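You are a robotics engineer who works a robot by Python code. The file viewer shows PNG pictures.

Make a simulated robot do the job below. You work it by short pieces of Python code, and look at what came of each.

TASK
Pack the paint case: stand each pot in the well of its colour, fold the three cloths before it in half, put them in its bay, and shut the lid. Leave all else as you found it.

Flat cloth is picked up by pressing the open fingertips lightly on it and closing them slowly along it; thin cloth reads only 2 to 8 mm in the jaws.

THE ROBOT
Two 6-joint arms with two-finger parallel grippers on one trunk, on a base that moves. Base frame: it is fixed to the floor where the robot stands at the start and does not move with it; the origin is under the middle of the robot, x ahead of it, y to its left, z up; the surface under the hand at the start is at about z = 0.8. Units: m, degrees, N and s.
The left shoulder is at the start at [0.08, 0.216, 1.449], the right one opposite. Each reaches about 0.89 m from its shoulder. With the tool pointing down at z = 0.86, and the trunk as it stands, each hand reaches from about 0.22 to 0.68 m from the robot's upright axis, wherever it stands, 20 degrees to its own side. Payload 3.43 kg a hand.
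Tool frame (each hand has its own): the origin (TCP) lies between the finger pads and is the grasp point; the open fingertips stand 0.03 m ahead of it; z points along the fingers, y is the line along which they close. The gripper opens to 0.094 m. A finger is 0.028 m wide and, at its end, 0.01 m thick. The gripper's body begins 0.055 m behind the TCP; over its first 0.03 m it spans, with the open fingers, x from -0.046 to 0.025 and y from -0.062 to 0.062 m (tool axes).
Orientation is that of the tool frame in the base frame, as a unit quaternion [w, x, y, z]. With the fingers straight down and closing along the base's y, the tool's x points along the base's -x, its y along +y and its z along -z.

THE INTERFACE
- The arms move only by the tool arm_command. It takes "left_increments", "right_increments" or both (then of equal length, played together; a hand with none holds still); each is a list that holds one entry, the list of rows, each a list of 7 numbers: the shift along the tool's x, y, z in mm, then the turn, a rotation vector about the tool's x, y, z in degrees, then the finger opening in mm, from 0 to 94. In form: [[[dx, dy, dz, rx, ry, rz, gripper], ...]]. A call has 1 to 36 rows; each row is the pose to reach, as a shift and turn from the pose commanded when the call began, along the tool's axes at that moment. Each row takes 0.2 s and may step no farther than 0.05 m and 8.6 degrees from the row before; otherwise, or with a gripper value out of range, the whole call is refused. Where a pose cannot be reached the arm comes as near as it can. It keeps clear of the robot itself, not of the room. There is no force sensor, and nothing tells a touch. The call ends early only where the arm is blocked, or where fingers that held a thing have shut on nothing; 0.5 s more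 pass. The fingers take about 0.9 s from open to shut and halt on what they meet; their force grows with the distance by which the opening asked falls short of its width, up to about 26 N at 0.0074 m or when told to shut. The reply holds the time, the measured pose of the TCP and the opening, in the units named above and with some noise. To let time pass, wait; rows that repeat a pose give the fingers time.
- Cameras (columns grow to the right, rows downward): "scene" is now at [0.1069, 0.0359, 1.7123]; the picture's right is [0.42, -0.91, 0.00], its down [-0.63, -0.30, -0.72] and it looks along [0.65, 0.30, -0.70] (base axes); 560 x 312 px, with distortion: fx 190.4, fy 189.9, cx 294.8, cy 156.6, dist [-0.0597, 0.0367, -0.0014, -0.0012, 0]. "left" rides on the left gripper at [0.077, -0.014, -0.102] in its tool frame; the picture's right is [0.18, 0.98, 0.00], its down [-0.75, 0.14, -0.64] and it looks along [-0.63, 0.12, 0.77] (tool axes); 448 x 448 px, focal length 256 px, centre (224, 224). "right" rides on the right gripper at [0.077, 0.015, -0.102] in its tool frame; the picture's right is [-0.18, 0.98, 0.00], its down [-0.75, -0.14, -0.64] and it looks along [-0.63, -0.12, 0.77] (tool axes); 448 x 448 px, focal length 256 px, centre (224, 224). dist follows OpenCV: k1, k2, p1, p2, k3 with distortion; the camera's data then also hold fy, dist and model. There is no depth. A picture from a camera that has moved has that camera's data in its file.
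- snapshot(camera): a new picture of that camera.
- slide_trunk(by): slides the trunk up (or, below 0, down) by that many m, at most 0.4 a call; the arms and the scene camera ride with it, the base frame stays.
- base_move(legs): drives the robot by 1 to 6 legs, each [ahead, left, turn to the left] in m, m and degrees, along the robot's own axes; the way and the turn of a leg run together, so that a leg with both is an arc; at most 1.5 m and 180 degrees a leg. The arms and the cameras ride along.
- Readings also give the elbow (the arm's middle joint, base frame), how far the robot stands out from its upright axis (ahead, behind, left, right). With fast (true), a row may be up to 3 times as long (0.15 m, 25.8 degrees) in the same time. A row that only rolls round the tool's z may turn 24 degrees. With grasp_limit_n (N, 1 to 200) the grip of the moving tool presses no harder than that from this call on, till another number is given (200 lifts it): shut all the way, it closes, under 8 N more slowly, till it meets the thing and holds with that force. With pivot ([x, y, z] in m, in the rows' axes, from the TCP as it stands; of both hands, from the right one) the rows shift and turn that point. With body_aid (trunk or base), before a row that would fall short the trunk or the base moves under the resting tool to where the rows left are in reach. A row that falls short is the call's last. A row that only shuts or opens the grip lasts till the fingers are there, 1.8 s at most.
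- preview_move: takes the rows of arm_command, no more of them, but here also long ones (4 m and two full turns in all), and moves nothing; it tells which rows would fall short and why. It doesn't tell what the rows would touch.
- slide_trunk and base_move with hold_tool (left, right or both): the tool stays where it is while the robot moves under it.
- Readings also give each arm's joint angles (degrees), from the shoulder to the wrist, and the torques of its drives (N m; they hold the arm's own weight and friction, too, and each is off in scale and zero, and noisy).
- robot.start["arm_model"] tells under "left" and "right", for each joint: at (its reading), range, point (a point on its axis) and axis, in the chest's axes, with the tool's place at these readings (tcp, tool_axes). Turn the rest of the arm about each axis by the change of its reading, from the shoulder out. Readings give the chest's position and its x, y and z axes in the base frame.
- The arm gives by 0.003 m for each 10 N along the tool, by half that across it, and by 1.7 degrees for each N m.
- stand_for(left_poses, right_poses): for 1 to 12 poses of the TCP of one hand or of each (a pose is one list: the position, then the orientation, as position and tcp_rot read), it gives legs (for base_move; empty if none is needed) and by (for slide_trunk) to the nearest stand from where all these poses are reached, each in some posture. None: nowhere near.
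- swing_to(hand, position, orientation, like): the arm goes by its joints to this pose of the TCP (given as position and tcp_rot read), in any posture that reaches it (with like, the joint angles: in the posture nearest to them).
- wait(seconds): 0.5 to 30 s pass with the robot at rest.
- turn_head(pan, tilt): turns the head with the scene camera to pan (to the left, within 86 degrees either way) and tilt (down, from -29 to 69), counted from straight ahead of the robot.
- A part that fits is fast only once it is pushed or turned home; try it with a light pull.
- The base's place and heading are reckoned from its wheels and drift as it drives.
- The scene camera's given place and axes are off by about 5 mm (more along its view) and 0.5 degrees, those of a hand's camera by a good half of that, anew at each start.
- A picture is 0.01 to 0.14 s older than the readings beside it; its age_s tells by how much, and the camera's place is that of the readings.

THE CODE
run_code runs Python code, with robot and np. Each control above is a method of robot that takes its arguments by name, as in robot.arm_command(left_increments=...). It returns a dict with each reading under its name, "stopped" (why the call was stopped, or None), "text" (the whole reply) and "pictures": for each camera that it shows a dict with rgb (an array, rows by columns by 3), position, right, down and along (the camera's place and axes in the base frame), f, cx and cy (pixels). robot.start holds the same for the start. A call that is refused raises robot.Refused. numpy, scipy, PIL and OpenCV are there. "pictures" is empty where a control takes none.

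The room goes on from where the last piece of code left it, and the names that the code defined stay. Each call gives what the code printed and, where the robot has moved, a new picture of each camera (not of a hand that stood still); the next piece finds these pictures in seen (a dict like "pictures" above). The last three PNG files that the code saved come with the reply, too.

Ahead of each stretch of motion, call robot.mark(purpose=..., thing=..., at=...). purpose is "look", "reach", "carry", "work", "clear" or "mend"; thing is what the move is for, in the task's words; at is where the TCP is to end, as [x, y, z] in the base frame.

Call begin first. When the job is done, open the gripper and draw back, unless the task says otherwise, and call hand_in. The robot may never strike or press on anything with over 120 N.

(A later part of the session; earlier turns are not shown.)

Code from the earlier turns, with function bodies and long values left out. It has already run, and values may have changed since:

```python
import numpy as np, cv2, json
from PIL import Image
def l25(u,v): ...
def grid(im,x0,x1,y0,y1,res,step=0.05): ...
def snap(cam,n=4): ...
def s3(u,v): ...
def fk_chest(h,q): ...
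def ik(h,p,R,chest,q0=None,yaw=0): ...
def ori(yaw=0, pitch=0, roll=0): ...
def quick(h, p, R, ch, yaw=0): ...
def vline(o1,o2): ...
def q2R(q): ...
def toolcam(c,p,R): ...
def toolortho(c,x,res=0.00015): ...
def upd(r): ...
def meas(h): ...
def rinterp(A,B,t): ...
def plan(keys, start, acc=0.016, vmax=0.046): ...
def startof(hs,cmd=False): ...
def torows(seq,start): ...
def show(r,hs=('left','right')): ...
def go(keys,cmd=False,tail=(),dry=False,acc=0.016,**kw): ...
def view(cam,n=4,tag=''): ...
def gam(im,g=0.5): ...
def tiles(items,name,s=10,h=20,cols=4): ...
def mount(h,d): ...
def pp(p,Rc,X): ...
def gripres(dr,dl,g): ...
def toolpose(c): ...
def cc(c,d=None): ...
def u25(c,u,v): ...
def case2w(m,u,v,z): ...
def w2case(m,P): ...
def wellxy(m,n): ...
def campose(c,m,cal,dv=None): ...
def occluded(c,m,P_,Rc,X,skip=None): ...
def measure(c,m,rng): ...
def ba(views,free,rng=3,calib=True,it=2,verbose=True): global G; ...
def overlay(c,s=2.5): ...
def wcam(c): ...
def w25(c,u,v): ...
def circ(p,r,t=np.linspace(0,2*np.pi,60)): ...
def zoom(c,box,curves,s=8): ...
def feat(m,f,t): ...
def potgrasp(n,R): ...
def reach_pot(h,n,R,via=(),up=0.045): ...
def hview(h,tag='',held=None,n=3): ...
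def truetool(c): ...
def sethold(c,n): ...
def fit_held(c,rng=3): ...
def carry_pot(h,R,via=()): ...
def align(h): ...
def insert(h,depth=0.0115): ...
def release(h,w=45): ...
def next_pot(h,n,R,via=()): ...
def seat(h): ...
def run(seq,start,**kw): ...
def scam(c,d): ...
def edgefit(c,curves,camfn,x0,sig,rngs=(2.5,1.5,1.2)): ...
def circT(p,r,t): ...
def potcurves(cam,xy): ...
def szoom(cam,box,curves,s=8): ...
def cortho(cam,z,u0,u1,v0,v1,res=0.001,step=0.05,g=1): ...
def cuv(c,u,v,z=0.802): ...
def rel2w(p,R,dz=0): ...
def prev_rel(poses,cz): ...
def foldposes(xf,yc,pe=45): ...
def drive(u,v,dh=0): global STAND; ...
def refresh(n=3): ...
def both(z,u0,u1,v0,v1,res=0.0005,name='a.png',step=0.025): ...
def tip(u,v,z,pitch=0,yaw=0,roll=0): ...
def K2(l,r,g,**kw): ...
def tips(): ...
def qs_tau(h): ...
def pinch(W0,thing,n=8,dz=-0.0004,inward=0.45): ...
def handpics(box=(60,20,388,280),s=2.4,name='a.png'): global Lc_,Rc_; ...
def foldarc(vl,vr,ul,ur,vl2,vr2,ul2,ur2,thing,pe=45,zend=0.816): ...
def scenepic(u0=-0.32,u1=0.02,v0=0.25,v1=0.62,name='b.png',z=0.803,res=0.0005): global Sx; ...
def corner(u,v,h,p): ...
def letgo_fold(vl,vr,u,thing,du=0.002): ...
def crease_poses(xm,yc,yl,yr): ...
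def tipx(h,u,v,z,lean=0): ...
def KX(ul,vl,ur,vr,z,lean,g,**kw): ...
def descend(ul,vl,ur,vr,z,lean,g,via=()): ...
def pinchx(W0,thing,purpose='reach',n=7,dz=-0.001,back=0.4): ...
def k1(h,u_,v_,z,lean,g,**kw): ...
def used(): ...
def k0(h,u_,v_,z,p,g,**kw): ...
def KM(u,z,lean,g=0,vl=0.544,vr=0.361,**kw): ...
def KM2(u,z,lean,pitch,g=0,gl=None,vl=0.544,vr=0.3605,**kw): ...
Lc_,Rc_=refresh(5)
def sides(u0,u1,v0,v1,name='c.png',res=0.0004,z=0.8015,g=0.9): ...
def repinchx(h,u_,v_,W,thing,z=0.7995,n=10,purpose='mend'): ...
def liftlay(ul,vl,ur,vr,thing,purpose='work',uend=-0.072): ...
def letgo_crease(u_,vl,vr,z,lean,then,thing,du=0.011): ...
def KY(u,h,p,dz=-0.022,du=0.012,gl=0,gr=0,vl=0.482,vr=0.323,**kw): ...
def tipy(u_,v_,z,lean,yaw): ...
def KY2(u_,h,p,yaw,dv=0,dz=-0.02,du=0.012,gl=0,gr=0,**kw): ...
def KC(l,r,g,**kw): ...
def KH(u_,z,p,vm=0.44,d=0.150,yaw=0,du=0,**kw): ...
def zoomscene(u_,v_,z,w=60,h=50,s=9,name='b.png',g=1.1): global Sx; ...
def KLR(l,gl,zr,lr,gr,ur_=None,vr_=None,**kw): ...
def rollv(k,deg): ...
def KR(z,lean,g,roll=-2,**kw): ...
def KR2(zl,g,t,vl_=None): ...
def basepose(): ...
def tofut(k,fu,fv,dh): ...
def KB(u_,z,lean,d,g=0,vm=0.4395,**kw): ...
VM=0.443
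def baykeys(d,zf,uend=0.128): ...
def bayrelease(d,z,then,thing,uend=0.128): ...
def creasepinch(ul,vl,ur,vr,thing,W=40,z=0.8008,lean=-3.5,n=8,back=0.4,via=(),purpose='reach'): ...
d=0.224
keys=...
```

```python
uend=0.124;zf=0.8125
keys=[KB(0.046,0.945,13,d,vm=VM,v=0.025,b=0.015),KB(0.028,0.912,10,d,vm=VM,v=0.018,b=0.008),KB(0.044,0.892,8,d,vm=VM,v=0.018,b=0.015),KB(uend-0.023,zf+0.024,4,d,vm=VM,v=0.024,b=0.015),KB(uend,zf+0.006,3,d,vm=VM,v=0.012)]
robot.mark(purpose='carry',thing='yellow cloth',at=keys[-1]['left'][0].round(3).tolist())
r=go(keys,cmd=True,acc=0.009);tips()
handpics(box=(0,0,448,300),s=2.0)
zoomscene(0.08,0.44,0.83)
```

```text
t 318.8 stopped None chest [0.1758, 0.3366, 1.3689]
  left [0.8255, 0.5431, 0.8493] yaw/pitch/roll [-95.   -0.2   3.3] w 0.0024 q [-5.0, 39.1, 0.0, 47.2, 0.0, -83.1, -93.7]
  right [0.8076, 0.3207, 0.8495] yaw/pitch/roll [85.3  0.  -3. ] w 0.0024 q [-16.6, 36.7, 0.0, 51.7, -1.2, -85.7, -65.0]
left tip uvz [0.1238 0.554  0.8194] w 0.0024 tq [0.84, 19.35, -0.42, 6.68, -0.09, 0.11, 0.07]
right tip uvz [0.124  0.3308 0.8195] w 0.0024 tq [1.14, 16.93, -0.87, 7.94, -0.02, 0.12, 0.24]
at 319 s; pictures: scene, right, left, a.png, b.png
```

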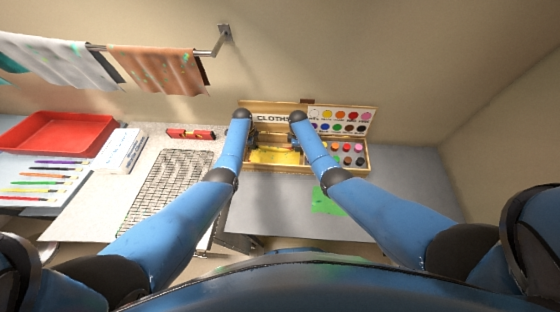

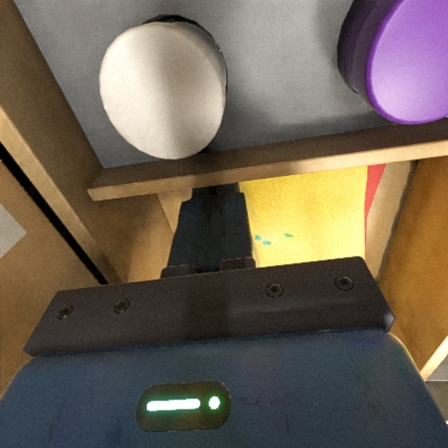

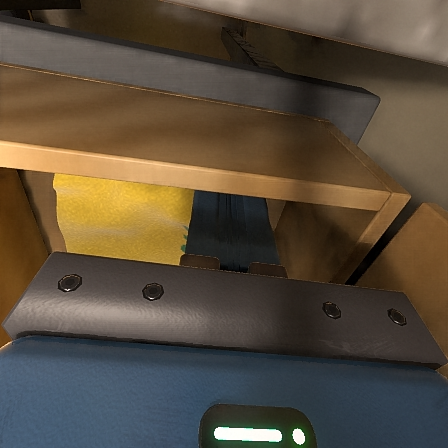

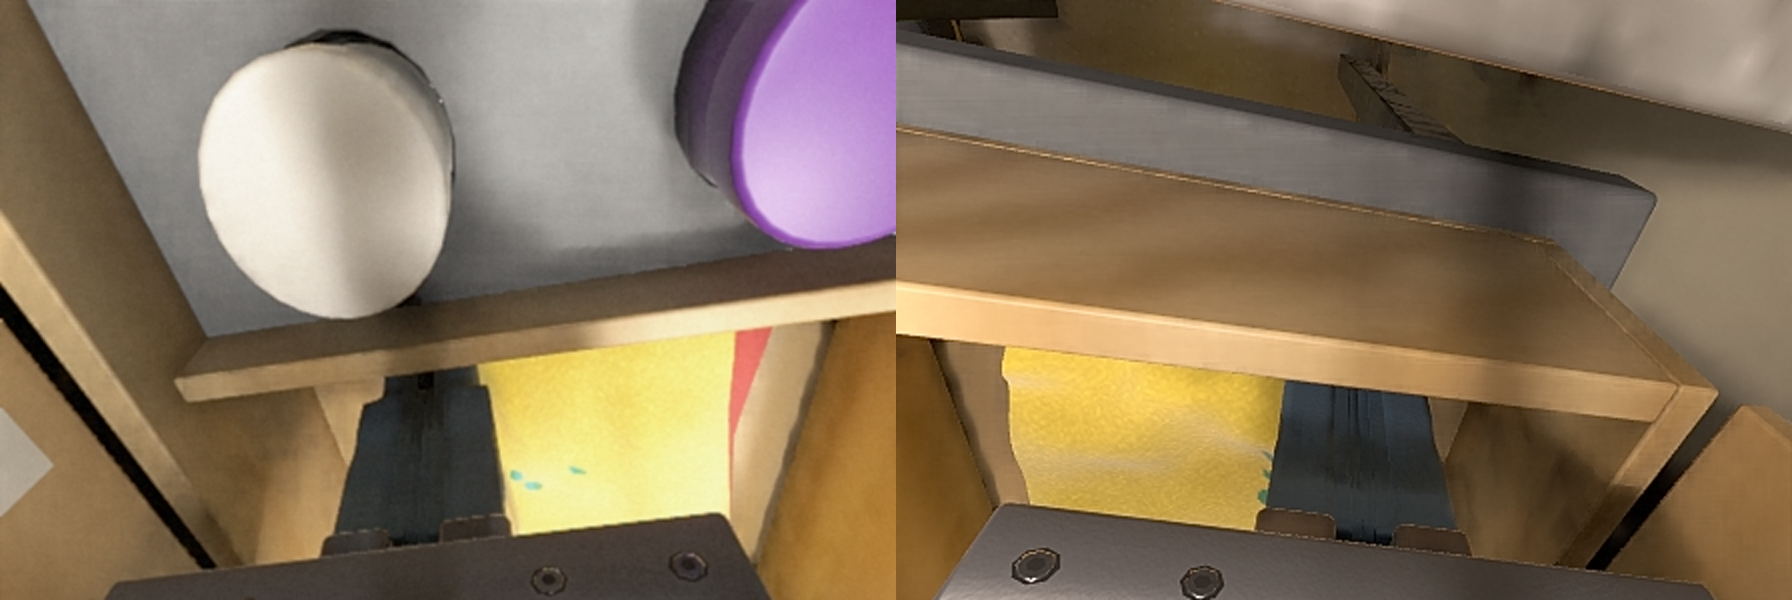

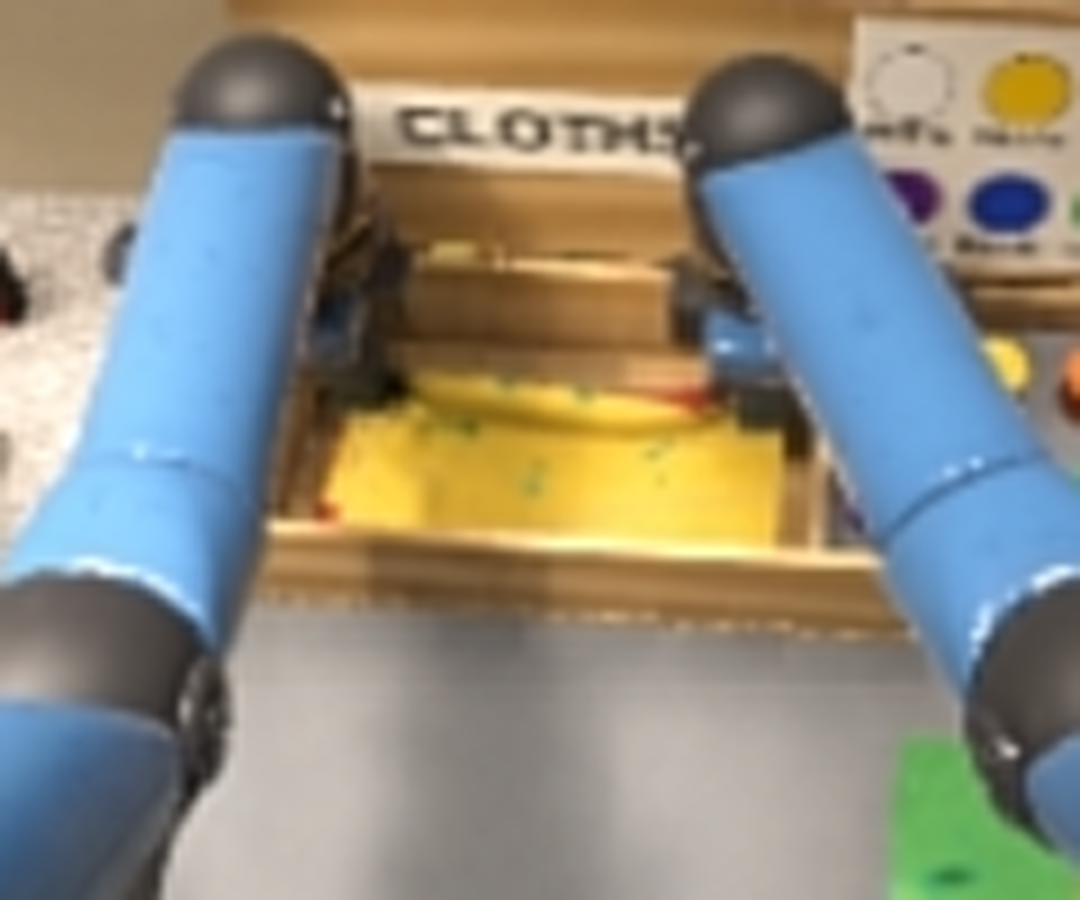

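```python
st=startof(['left','right'],cmd=True);z=zf+0.006
a=KB(uend,z,3,d,14,vm=VM)
keys=[KB(uend+0.015,z+0.005,9,d,26,vm=VM,v=0.012,b=0.002),KB(uend+0.012,z+0.05,12,d,26,vm=VM,b=0.02,v=0.035),KB(0.085,0.918,16,d,34,vm=VM-0.01,b=0.03),KX(-0.04,0.30,-0.04,0.065,0.915,18,42,b=0.04),KX(-0.078,0.243,-0.078,0.004,0.862,12,42)]
seq=[a]+plan(keys,a)
test=seq+plan([KX(-0.07,0.243,-0.07,0.004,0.83,0,40),KX(-0.07,0.243,-0.07,0.004,0.80,-3.5,40),KX(-0.087,0.243,-0.087,0.004,0.80,-3.5,40)],seq[-1])
print(len(seq),len(test),robot.preview_move(**torows(test[:36],st))['text'])
```

```text
18 25 every row is in reach
at 319 s; pictures: scene
```

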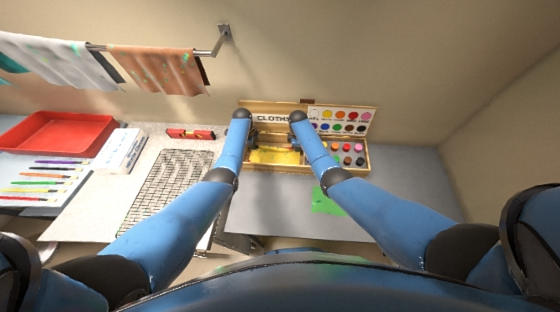

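```python
robot.mark(purpose='clear',thing='yellow cloth',at=seq[-1]['left'][0].round(3).tolist())
r=run(seq,st);tips()
handpics(box=(0,0,448,330),s=2.0)
zoomscene(0.05,0.44,0.83,w=45,h=35,s=12)
Image.fromarray(np.hstack([cortho(cc(Lc_),0.803,-0.22,0.0,0.17,0.31,0.0003,0.02,0.8),cortho(cc(Rc_),0.803,-0.22,0.0,-0.06,0.08,0.0003,0.02,0.9)])).save('c.png')
used()
```

```text
t 327.8 stopped None chest [0.1759, 0.3365, 1.3688]
  left [0.5932, 0.2494, 0.891] yaw/pitch/roll [-94.8  -0.   12.2] w 0.0425 q [-48.3, 13.4, 0.0, 95.3, -7.9, -99.1, -52.1]
  right [0.5742, 0.0116, 0.8906] yaw/pitch/roll [ 85.3  -0.1 -12.3] w 0.0411 q [26.7, -9.6, 0.0, 121.8, 3.9, -100.5, -107.4]
left tip uvz [-0.079   0.2421  0.8617] w 0.0425 tq [1.19, 13.13, -0.45, 7.03, -0.06, 0.28, 0.02]
right tip uvz [-0.0784  0.0035  0.8613] w 0.0411 tq [1.78, 4.09, -1.15, 8.59, 0.22, 0.45, 0.19]
minutes used 71.1
at 328 s; pictures: scene, right, left, a.png, b.png, c.png
```

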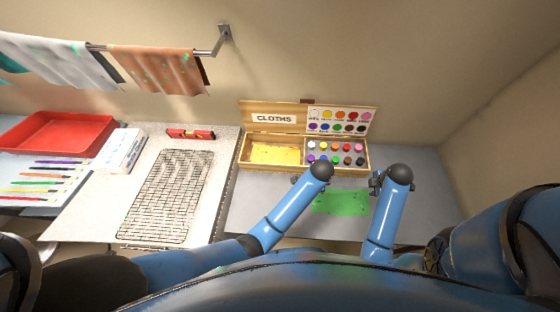

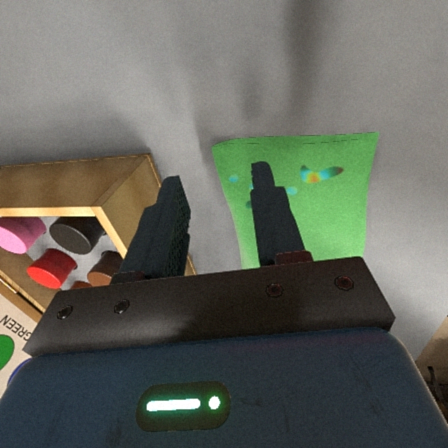

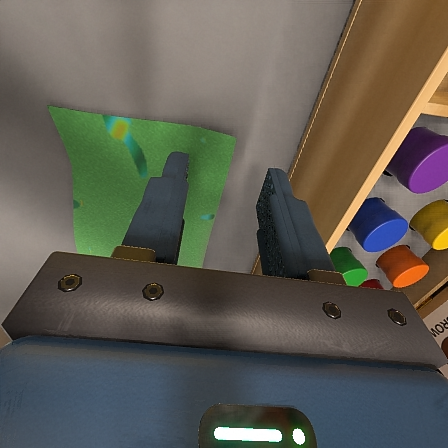

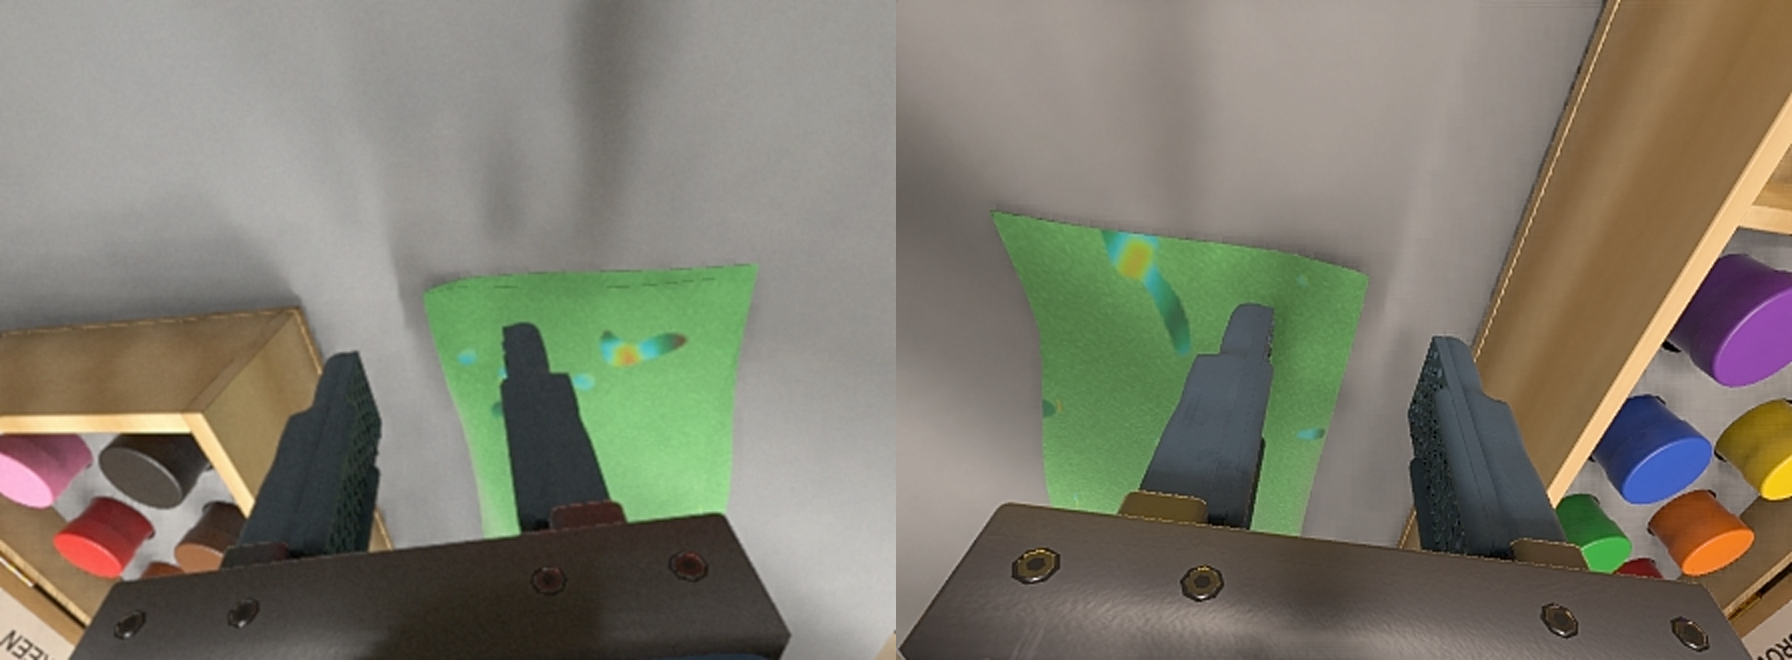

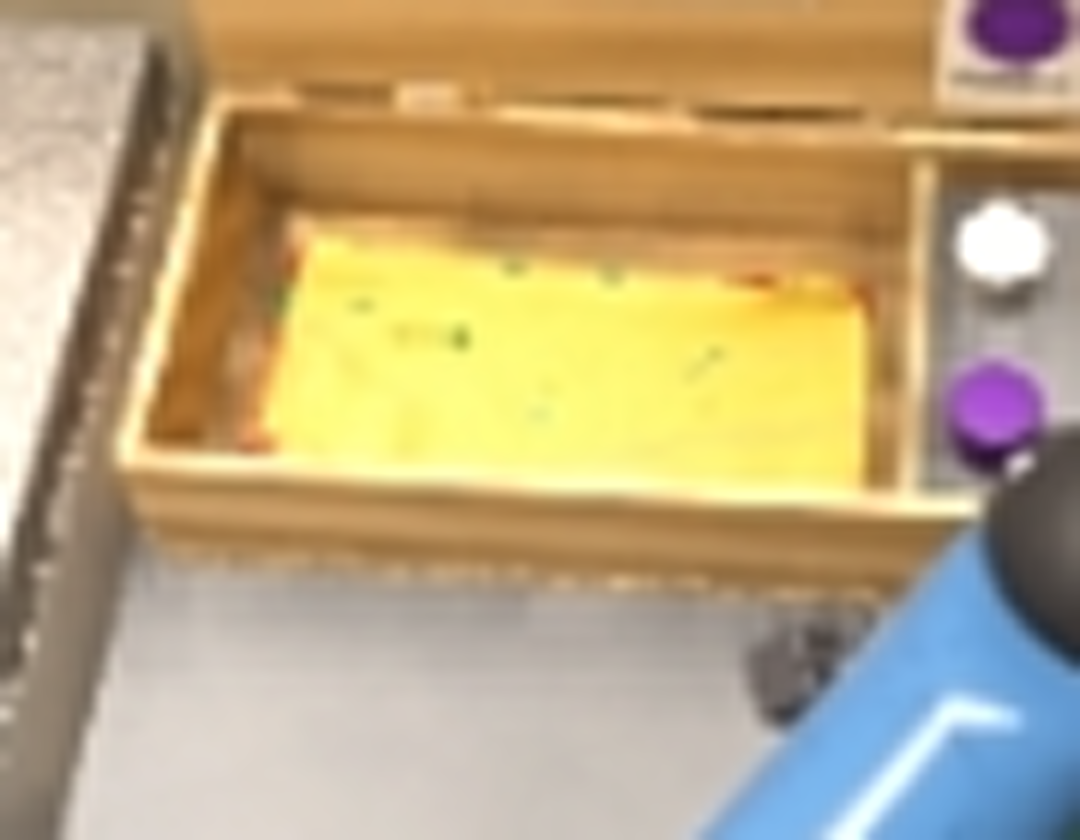

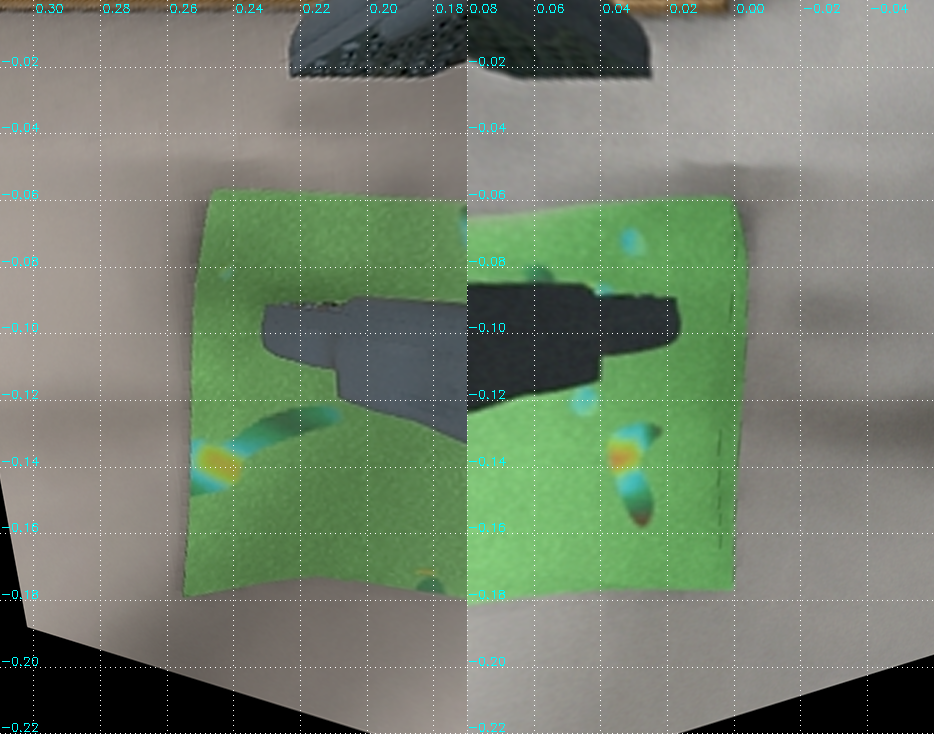

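```python
r=creasepinch(-0.069,0.2435,-0.071,0.0065,'green cloth',z=0.8004)
handpics(box=(0,0,448,300),s=2.0)
zoomscene(-0.1,0.12,0.82)
```

```text
t 331.6 stopped None chest [0.1759, 0.3366, 1.3688]
  left [0.5953, 0.2495, 0.8314] yaw/pitch/roll [-94.9  -0.   -3.4] w 0.0055 q [-43.8, 19.9, 0.0, 75.9, 2.0, -98.5, -54.5]
  right [0.5747, 0.0144, 0.8313] yaw/pitch/roll [85.1  0.   3.1] w 0.0029 q [23.4, -3.0, 0.0, 105.2, -0.7, -105.3, -105.0]
left tip uvz [-0.0851  0.2424  0.8015] w 0.0055 tq [0.56, 12.57, -0.44, 5.06, -0.02, -0.53, 0.08]
right tip uvz [-0.0861  0.0064  0.8013] w 0.0029 tq [2.47, 3.58, -1.09, 6.85, -0.19, -0.22, 0.2]
at 332 s; pictures: scene, right, left, a.png, b.png
```

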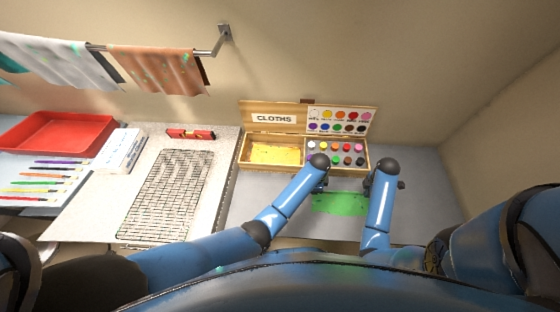

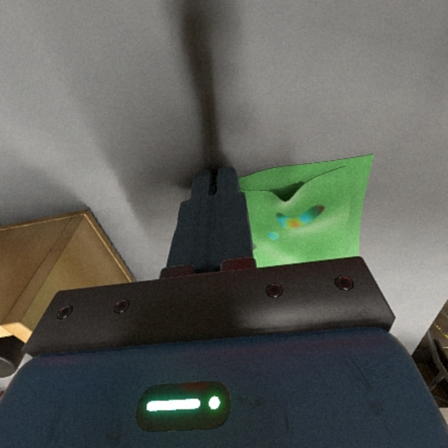

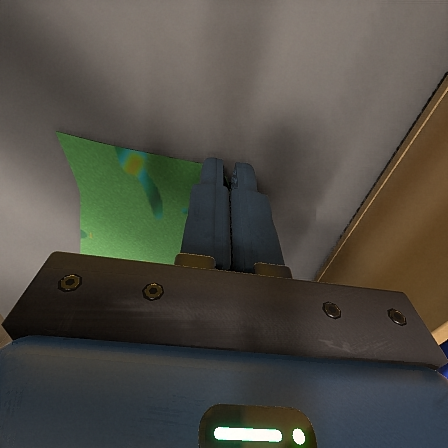

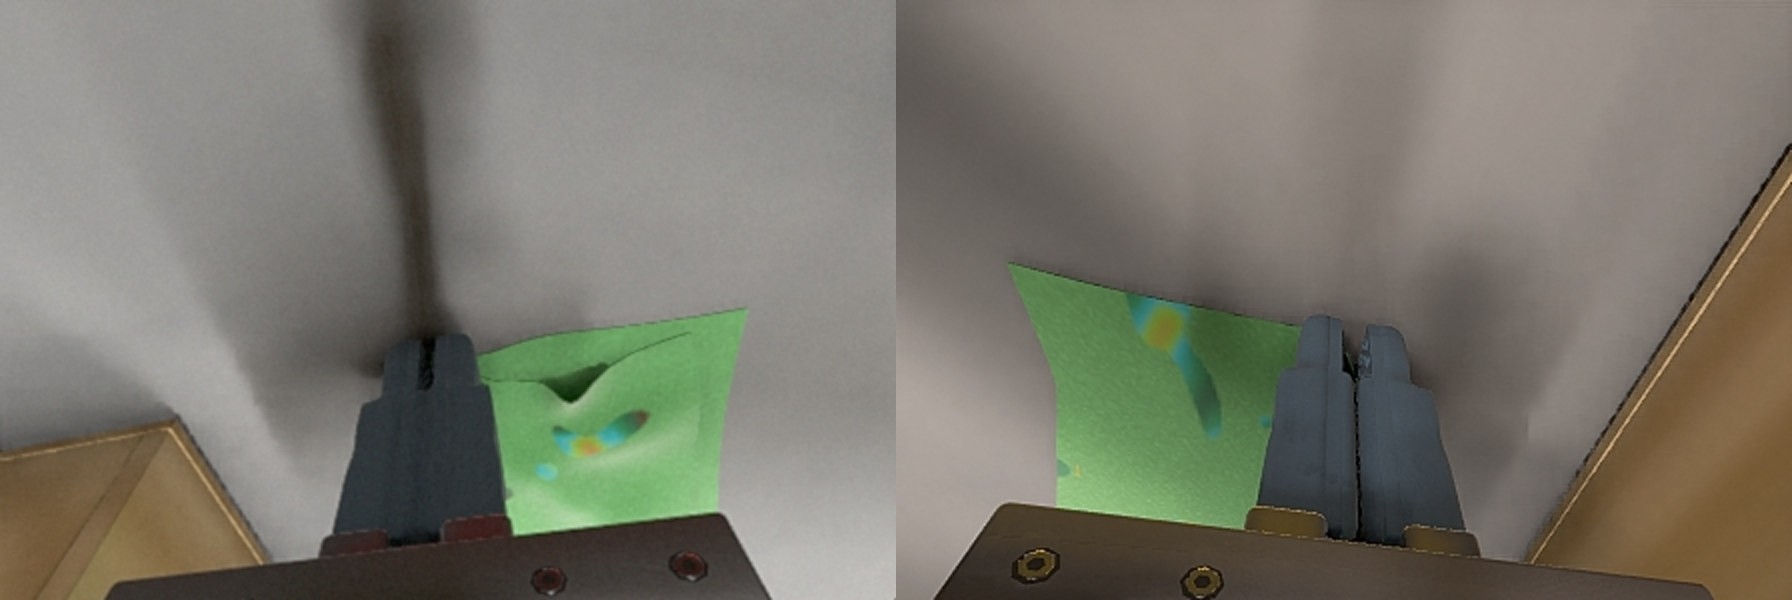

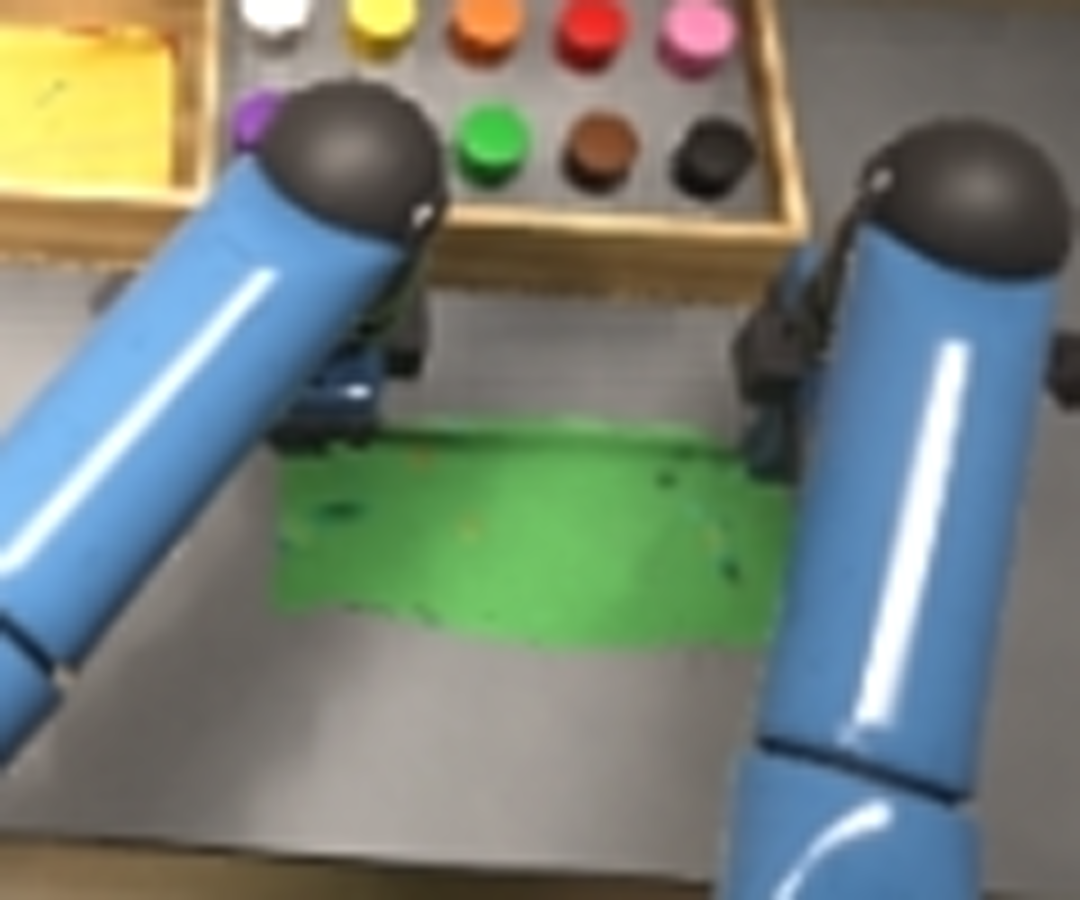

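```python
d=0.235
keys=[KB(-0.092,0.85,7,d,vm=0.125,v=0.025),KB(-0.08,0.935,20,d,vm=0.16,v=0.035,b=0.04),KB(-0.04,0.995,25,d,vm=0.415,v=0.042,b=0.045),KB(0.043,1.0,20,d,vm=VM,v=0.03)]
robot.mark(purpose='carry',thing='green cloth',at=keys[-1]['left'][0].round(3).tolist())
r=go(keys,cmd=True,acc=0.009);tips()
handpics(box=(0,0,448,300),s=2.0)
zoomscene(0.04,0.44,0.92)
```

```text
t 335.2 stopped None chest [0.1763, 0.3367, 1.3688]
  left [0.7368, 0.5565, 1.0286] yaw/pitch/roll [-94.9   0.2  20.3] w 0.0039 q [-2.8, 20.2, 0.0, 110.7, 2.3, -110.7, -94.5]
  right [0.7175, 0.3222, 1.0277] yaw/pitch/roll [ 85.3   0.1 -20. ] w 0.0025 q [-24.4, 20.6, 0.0, 109.9, -11.5, -112.9, -63.4]
left tip uvz [0.0429 0.5598 1.0005] w 0.0039 tq [0.92, 14.02, -0.5, 6.35, -0.1, 0.58, 0.07]
right tip uvz [0.0428 0.3249 0.9995] w 0.0025 tq [1.93, 12.51, -0.76, 7.97, -0.06, 0.62, 0.25]
at 336 s; pictures: scene, right, left, a.png, b.png
```

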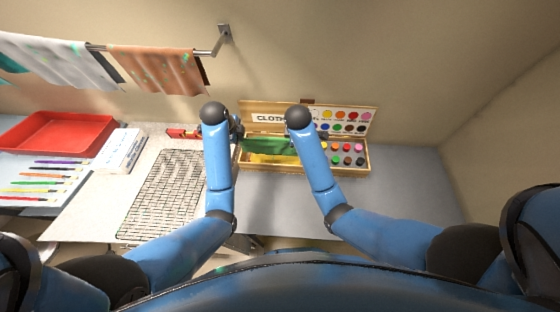

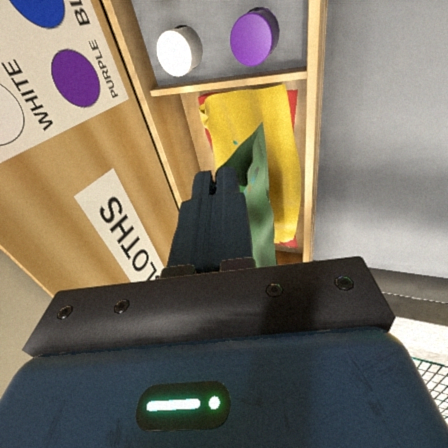

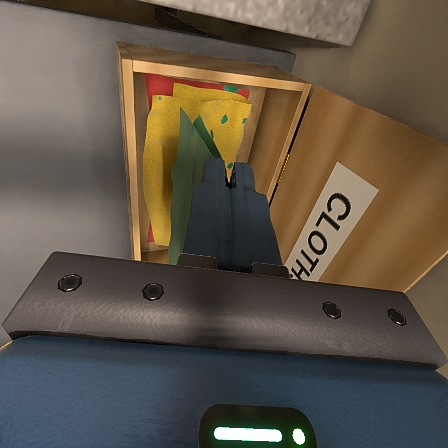

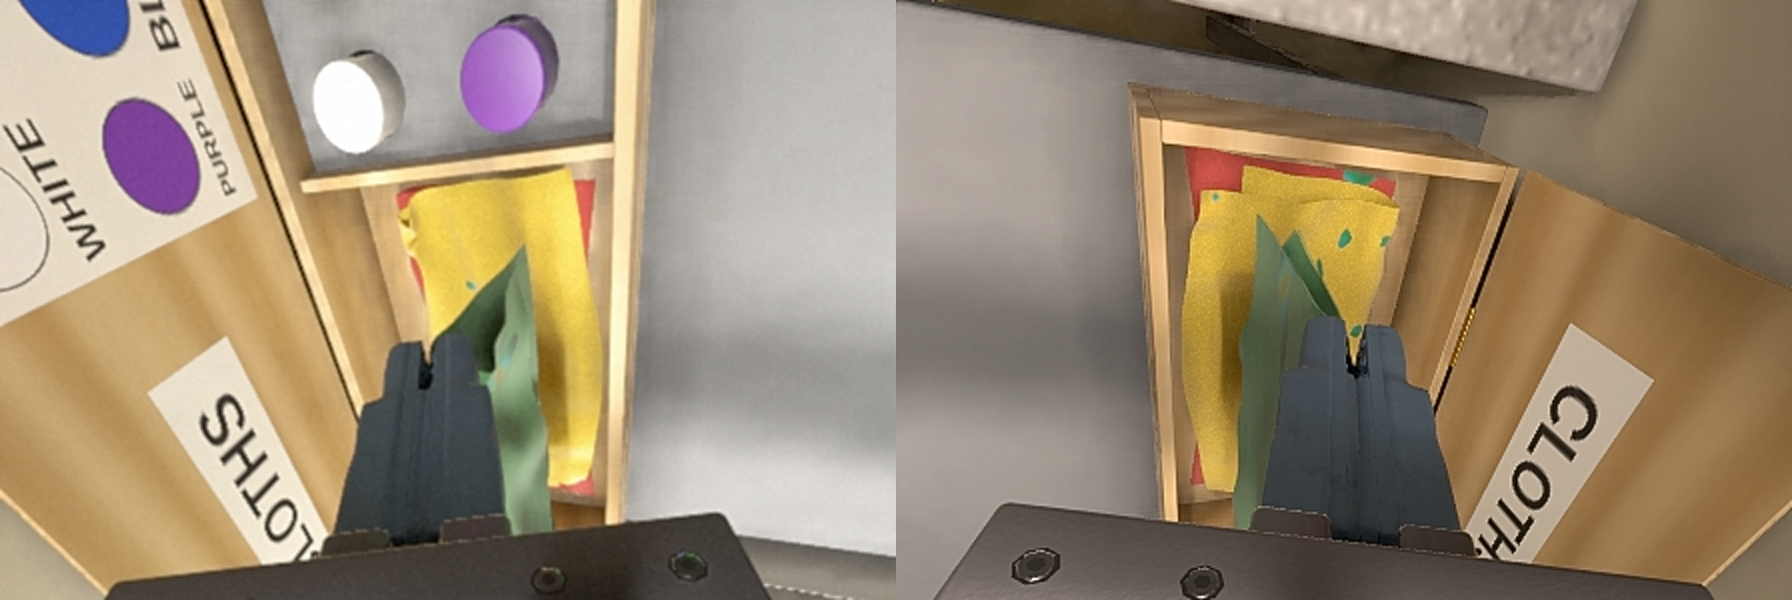

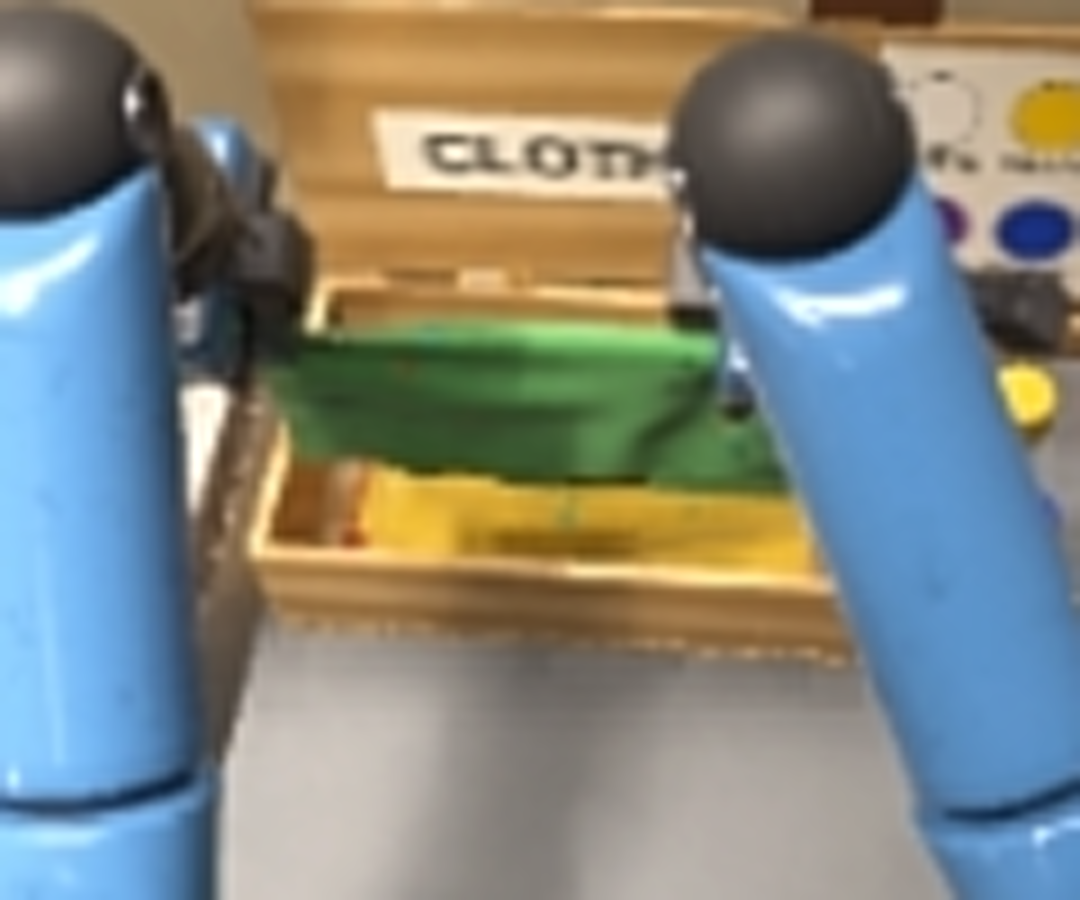

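```python
uend=0.124;zf=0.818
keys=[KB(0.042,0.952,13,d,vm=VM,v=0.025,b=0.015),KB(0.028,0.922,10,d,vm=VM,v=0.018,b=0.008),KB(0.044,0.901,8,d,vm=VM,v=0.018,b=0.015),KB(uend-0.023,zf+0.025,4,d,vm=VM,v=0.024,b=0.015),KB(uend,zf+0.006,3,d,vm=VM,v=0.012)]
robot.mark(purpose='carry',thing='green cloth',at=keys[-1]['left'][0].round(3).tolist())
r=go(keys,cmd=True,acc=0.009);tips()
handpics(box=(0,0,448,300),s=2.0)
zoomscene(0.08,0.40,0.90)
```

```text
t 339.2 stopped None chest [0.1764, 0.3365, 1.3688]
  left [0.826, 0.5485, 0.8547] yaw/pitch/roll [-94.9   0.1   3.2] w 0.0038 q [-4.4, 39.1, 0.0, 48.4, 0.3, -84.4, -94.2]
  right [0.807, 0.3148, 0.854] yaw/pitch/roll [85.3 -0.  -3.1] w 0.0024 q [-16.1, 35.7, 0.0, 54.3, -1.3, -87.1, -65.4]
left tip uvz [0.1237 0.5592 0.8247] w 0.0038 tq [0.91, 19.74, -0.48, 6.86, -0.06, 0.06, 0.05]
right tip uvz [0.1239 0.3248 0.824 ] w 0.0024 tq [1.06, 17.46, -0.78, 8.27, 0.05, 0.19, 0.29]
at 339 s; pictures: scene, right, left, a.png, b.png
```

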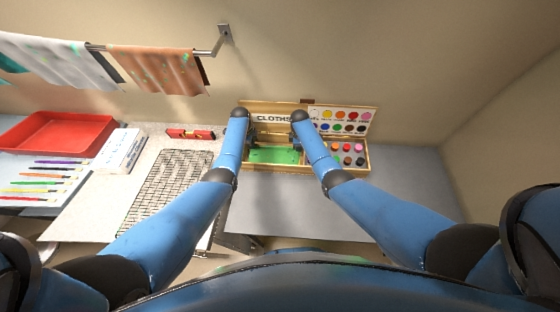

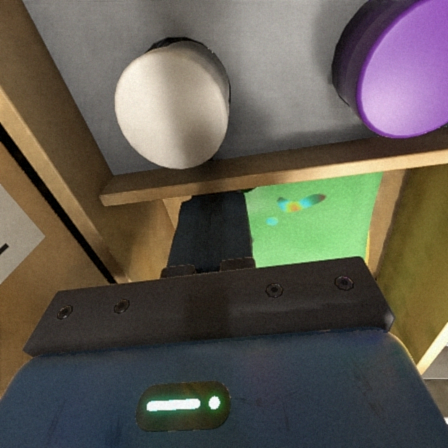

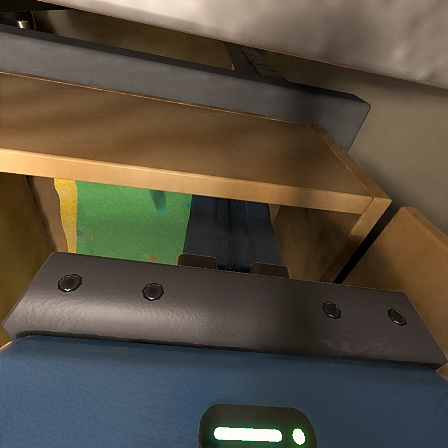

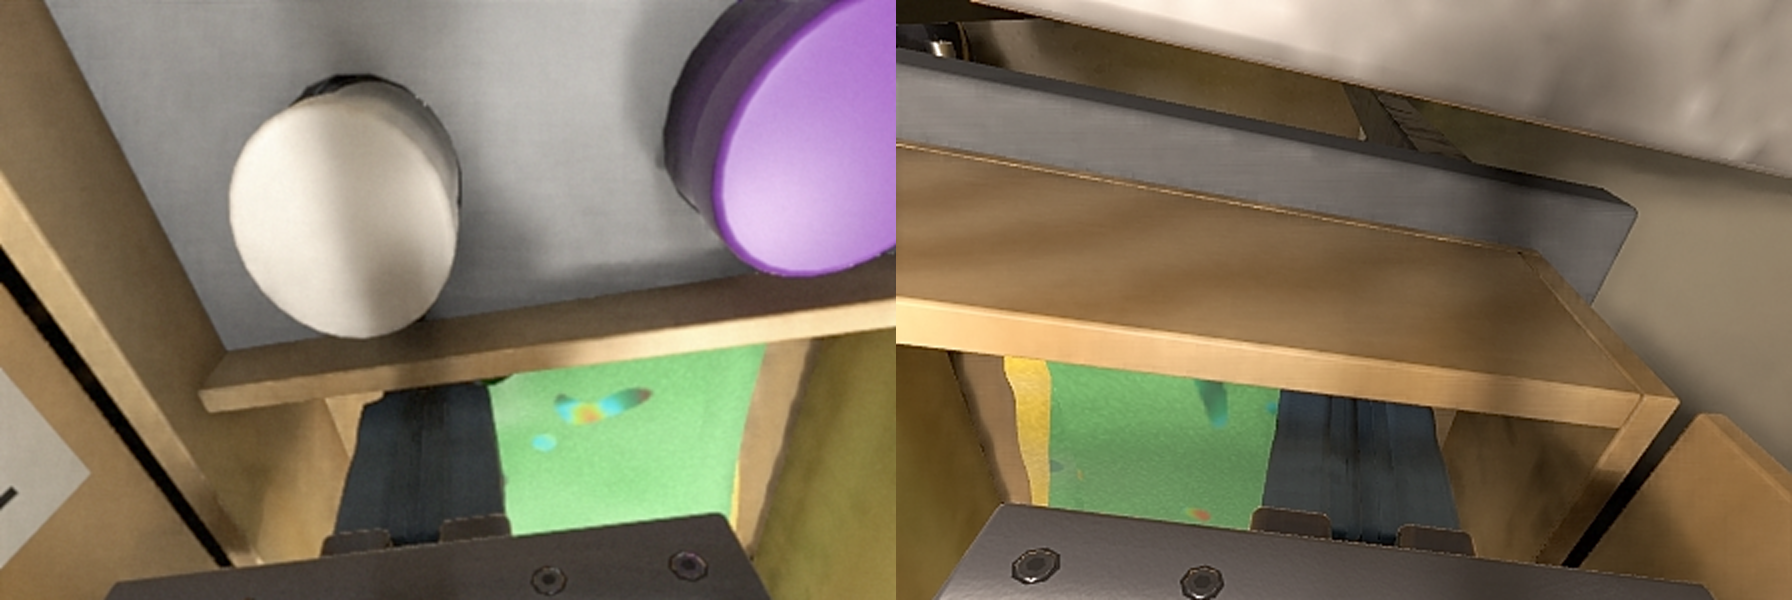

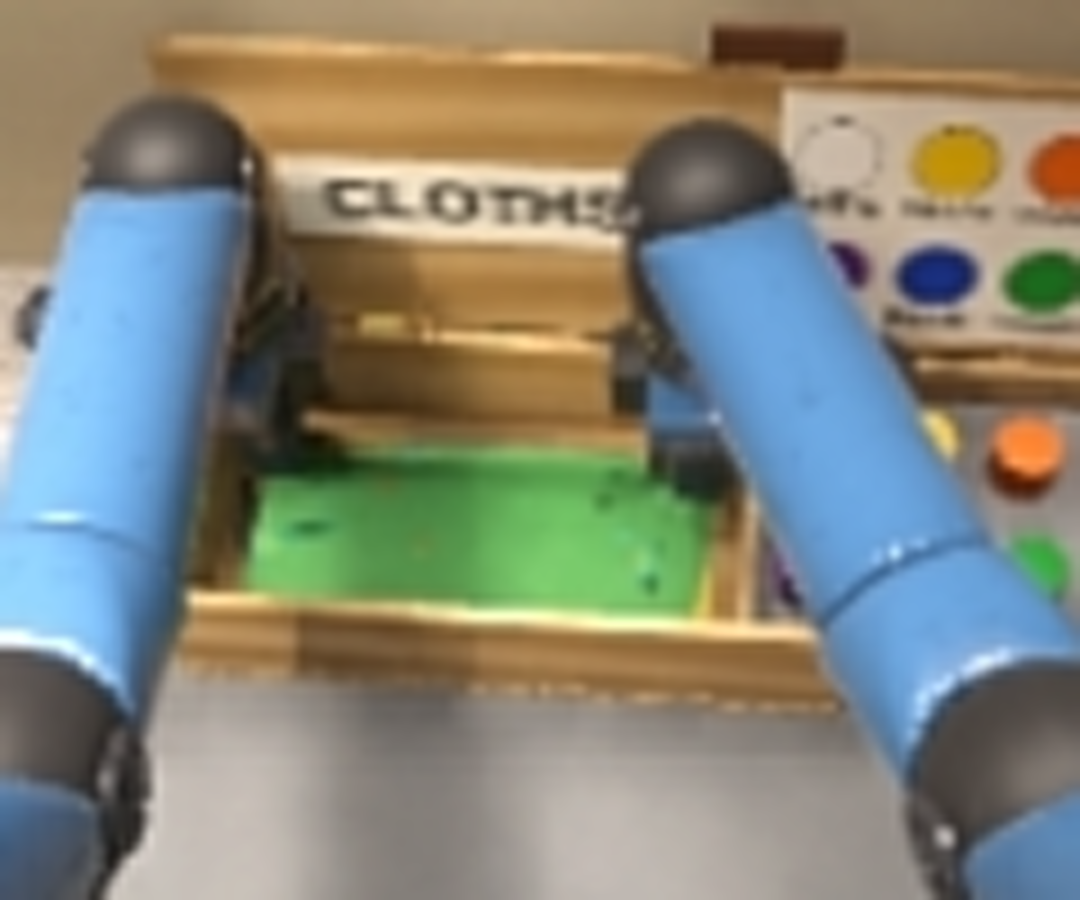

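```python
st=startof(['left','right'],cmd=True);z=zf+0.006
a=KB(uend,z,3,d,14,vm=VM)
keys=[KB(uend+0.015,z+0.005,9,d,26,vm=VM,v=0.012,b=0.002),KB(uend+0.012,z+0.05,12,d,26,vm=VM,b=0.02,v=0.035),KB(0.10,0.925,17,d,34,vm=VM,b=0.03),
      dict(left=(*tipx('left',0.05,0.56,0.975,20),50),right=(*tip(0.105,0.30,1.04,36,15),70),b=0.04),
      dict(left=(*tipx('left',0.04,0.56,0.985,21),50),right=(*tip(0.165,0.298,1.105,42,0),84))]
seq=[a]+plan(keys,a);print(len(seq))
robot.mark(purpose='clear',thing='green cloth',at=seq[-1]['right'][0].round(3).tolist())
r=run(seq,st);tips()
handpics(box=(0,0,448,330),s=2.0)
zoomscene(0.10,0.38,0.93)
used()
```

```text
22
t 344.5 stopped None chest [0.1761, 0.3365, 1.3688]
  left [0.7335, 0.5561, 1.0132] yaw/pitch/roll [-94.8  -0.1  20.8] w 0.0509 q [-2.9, 18.1, 0.0, 110.5, 2.0, -107.9, -94.5]
  right [0.8267, 0.2848, 1.1274] yaw/pitch/roll [-5.1 42.3  0.3] w 0.0851 q [-18.3, 29.4, 0.0, 107.9, -17.8, -97.8, 18.3]
left tip uvz [0.0399 0.5593 0.9852] w 0.0509 tq [0.7, 14.48, -0.5, 6.12, 0.04, 0.53, 0.07]
right tip uvz [0.1646 0.2965 1.1052] w 0.0851 tq [1.66, 14.99, -0.91, 7.72, 0.05, 1.06, 0.16]
minutes used 74.4
at 345 s; pictures: scene, right, left, a.png, b.png
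```

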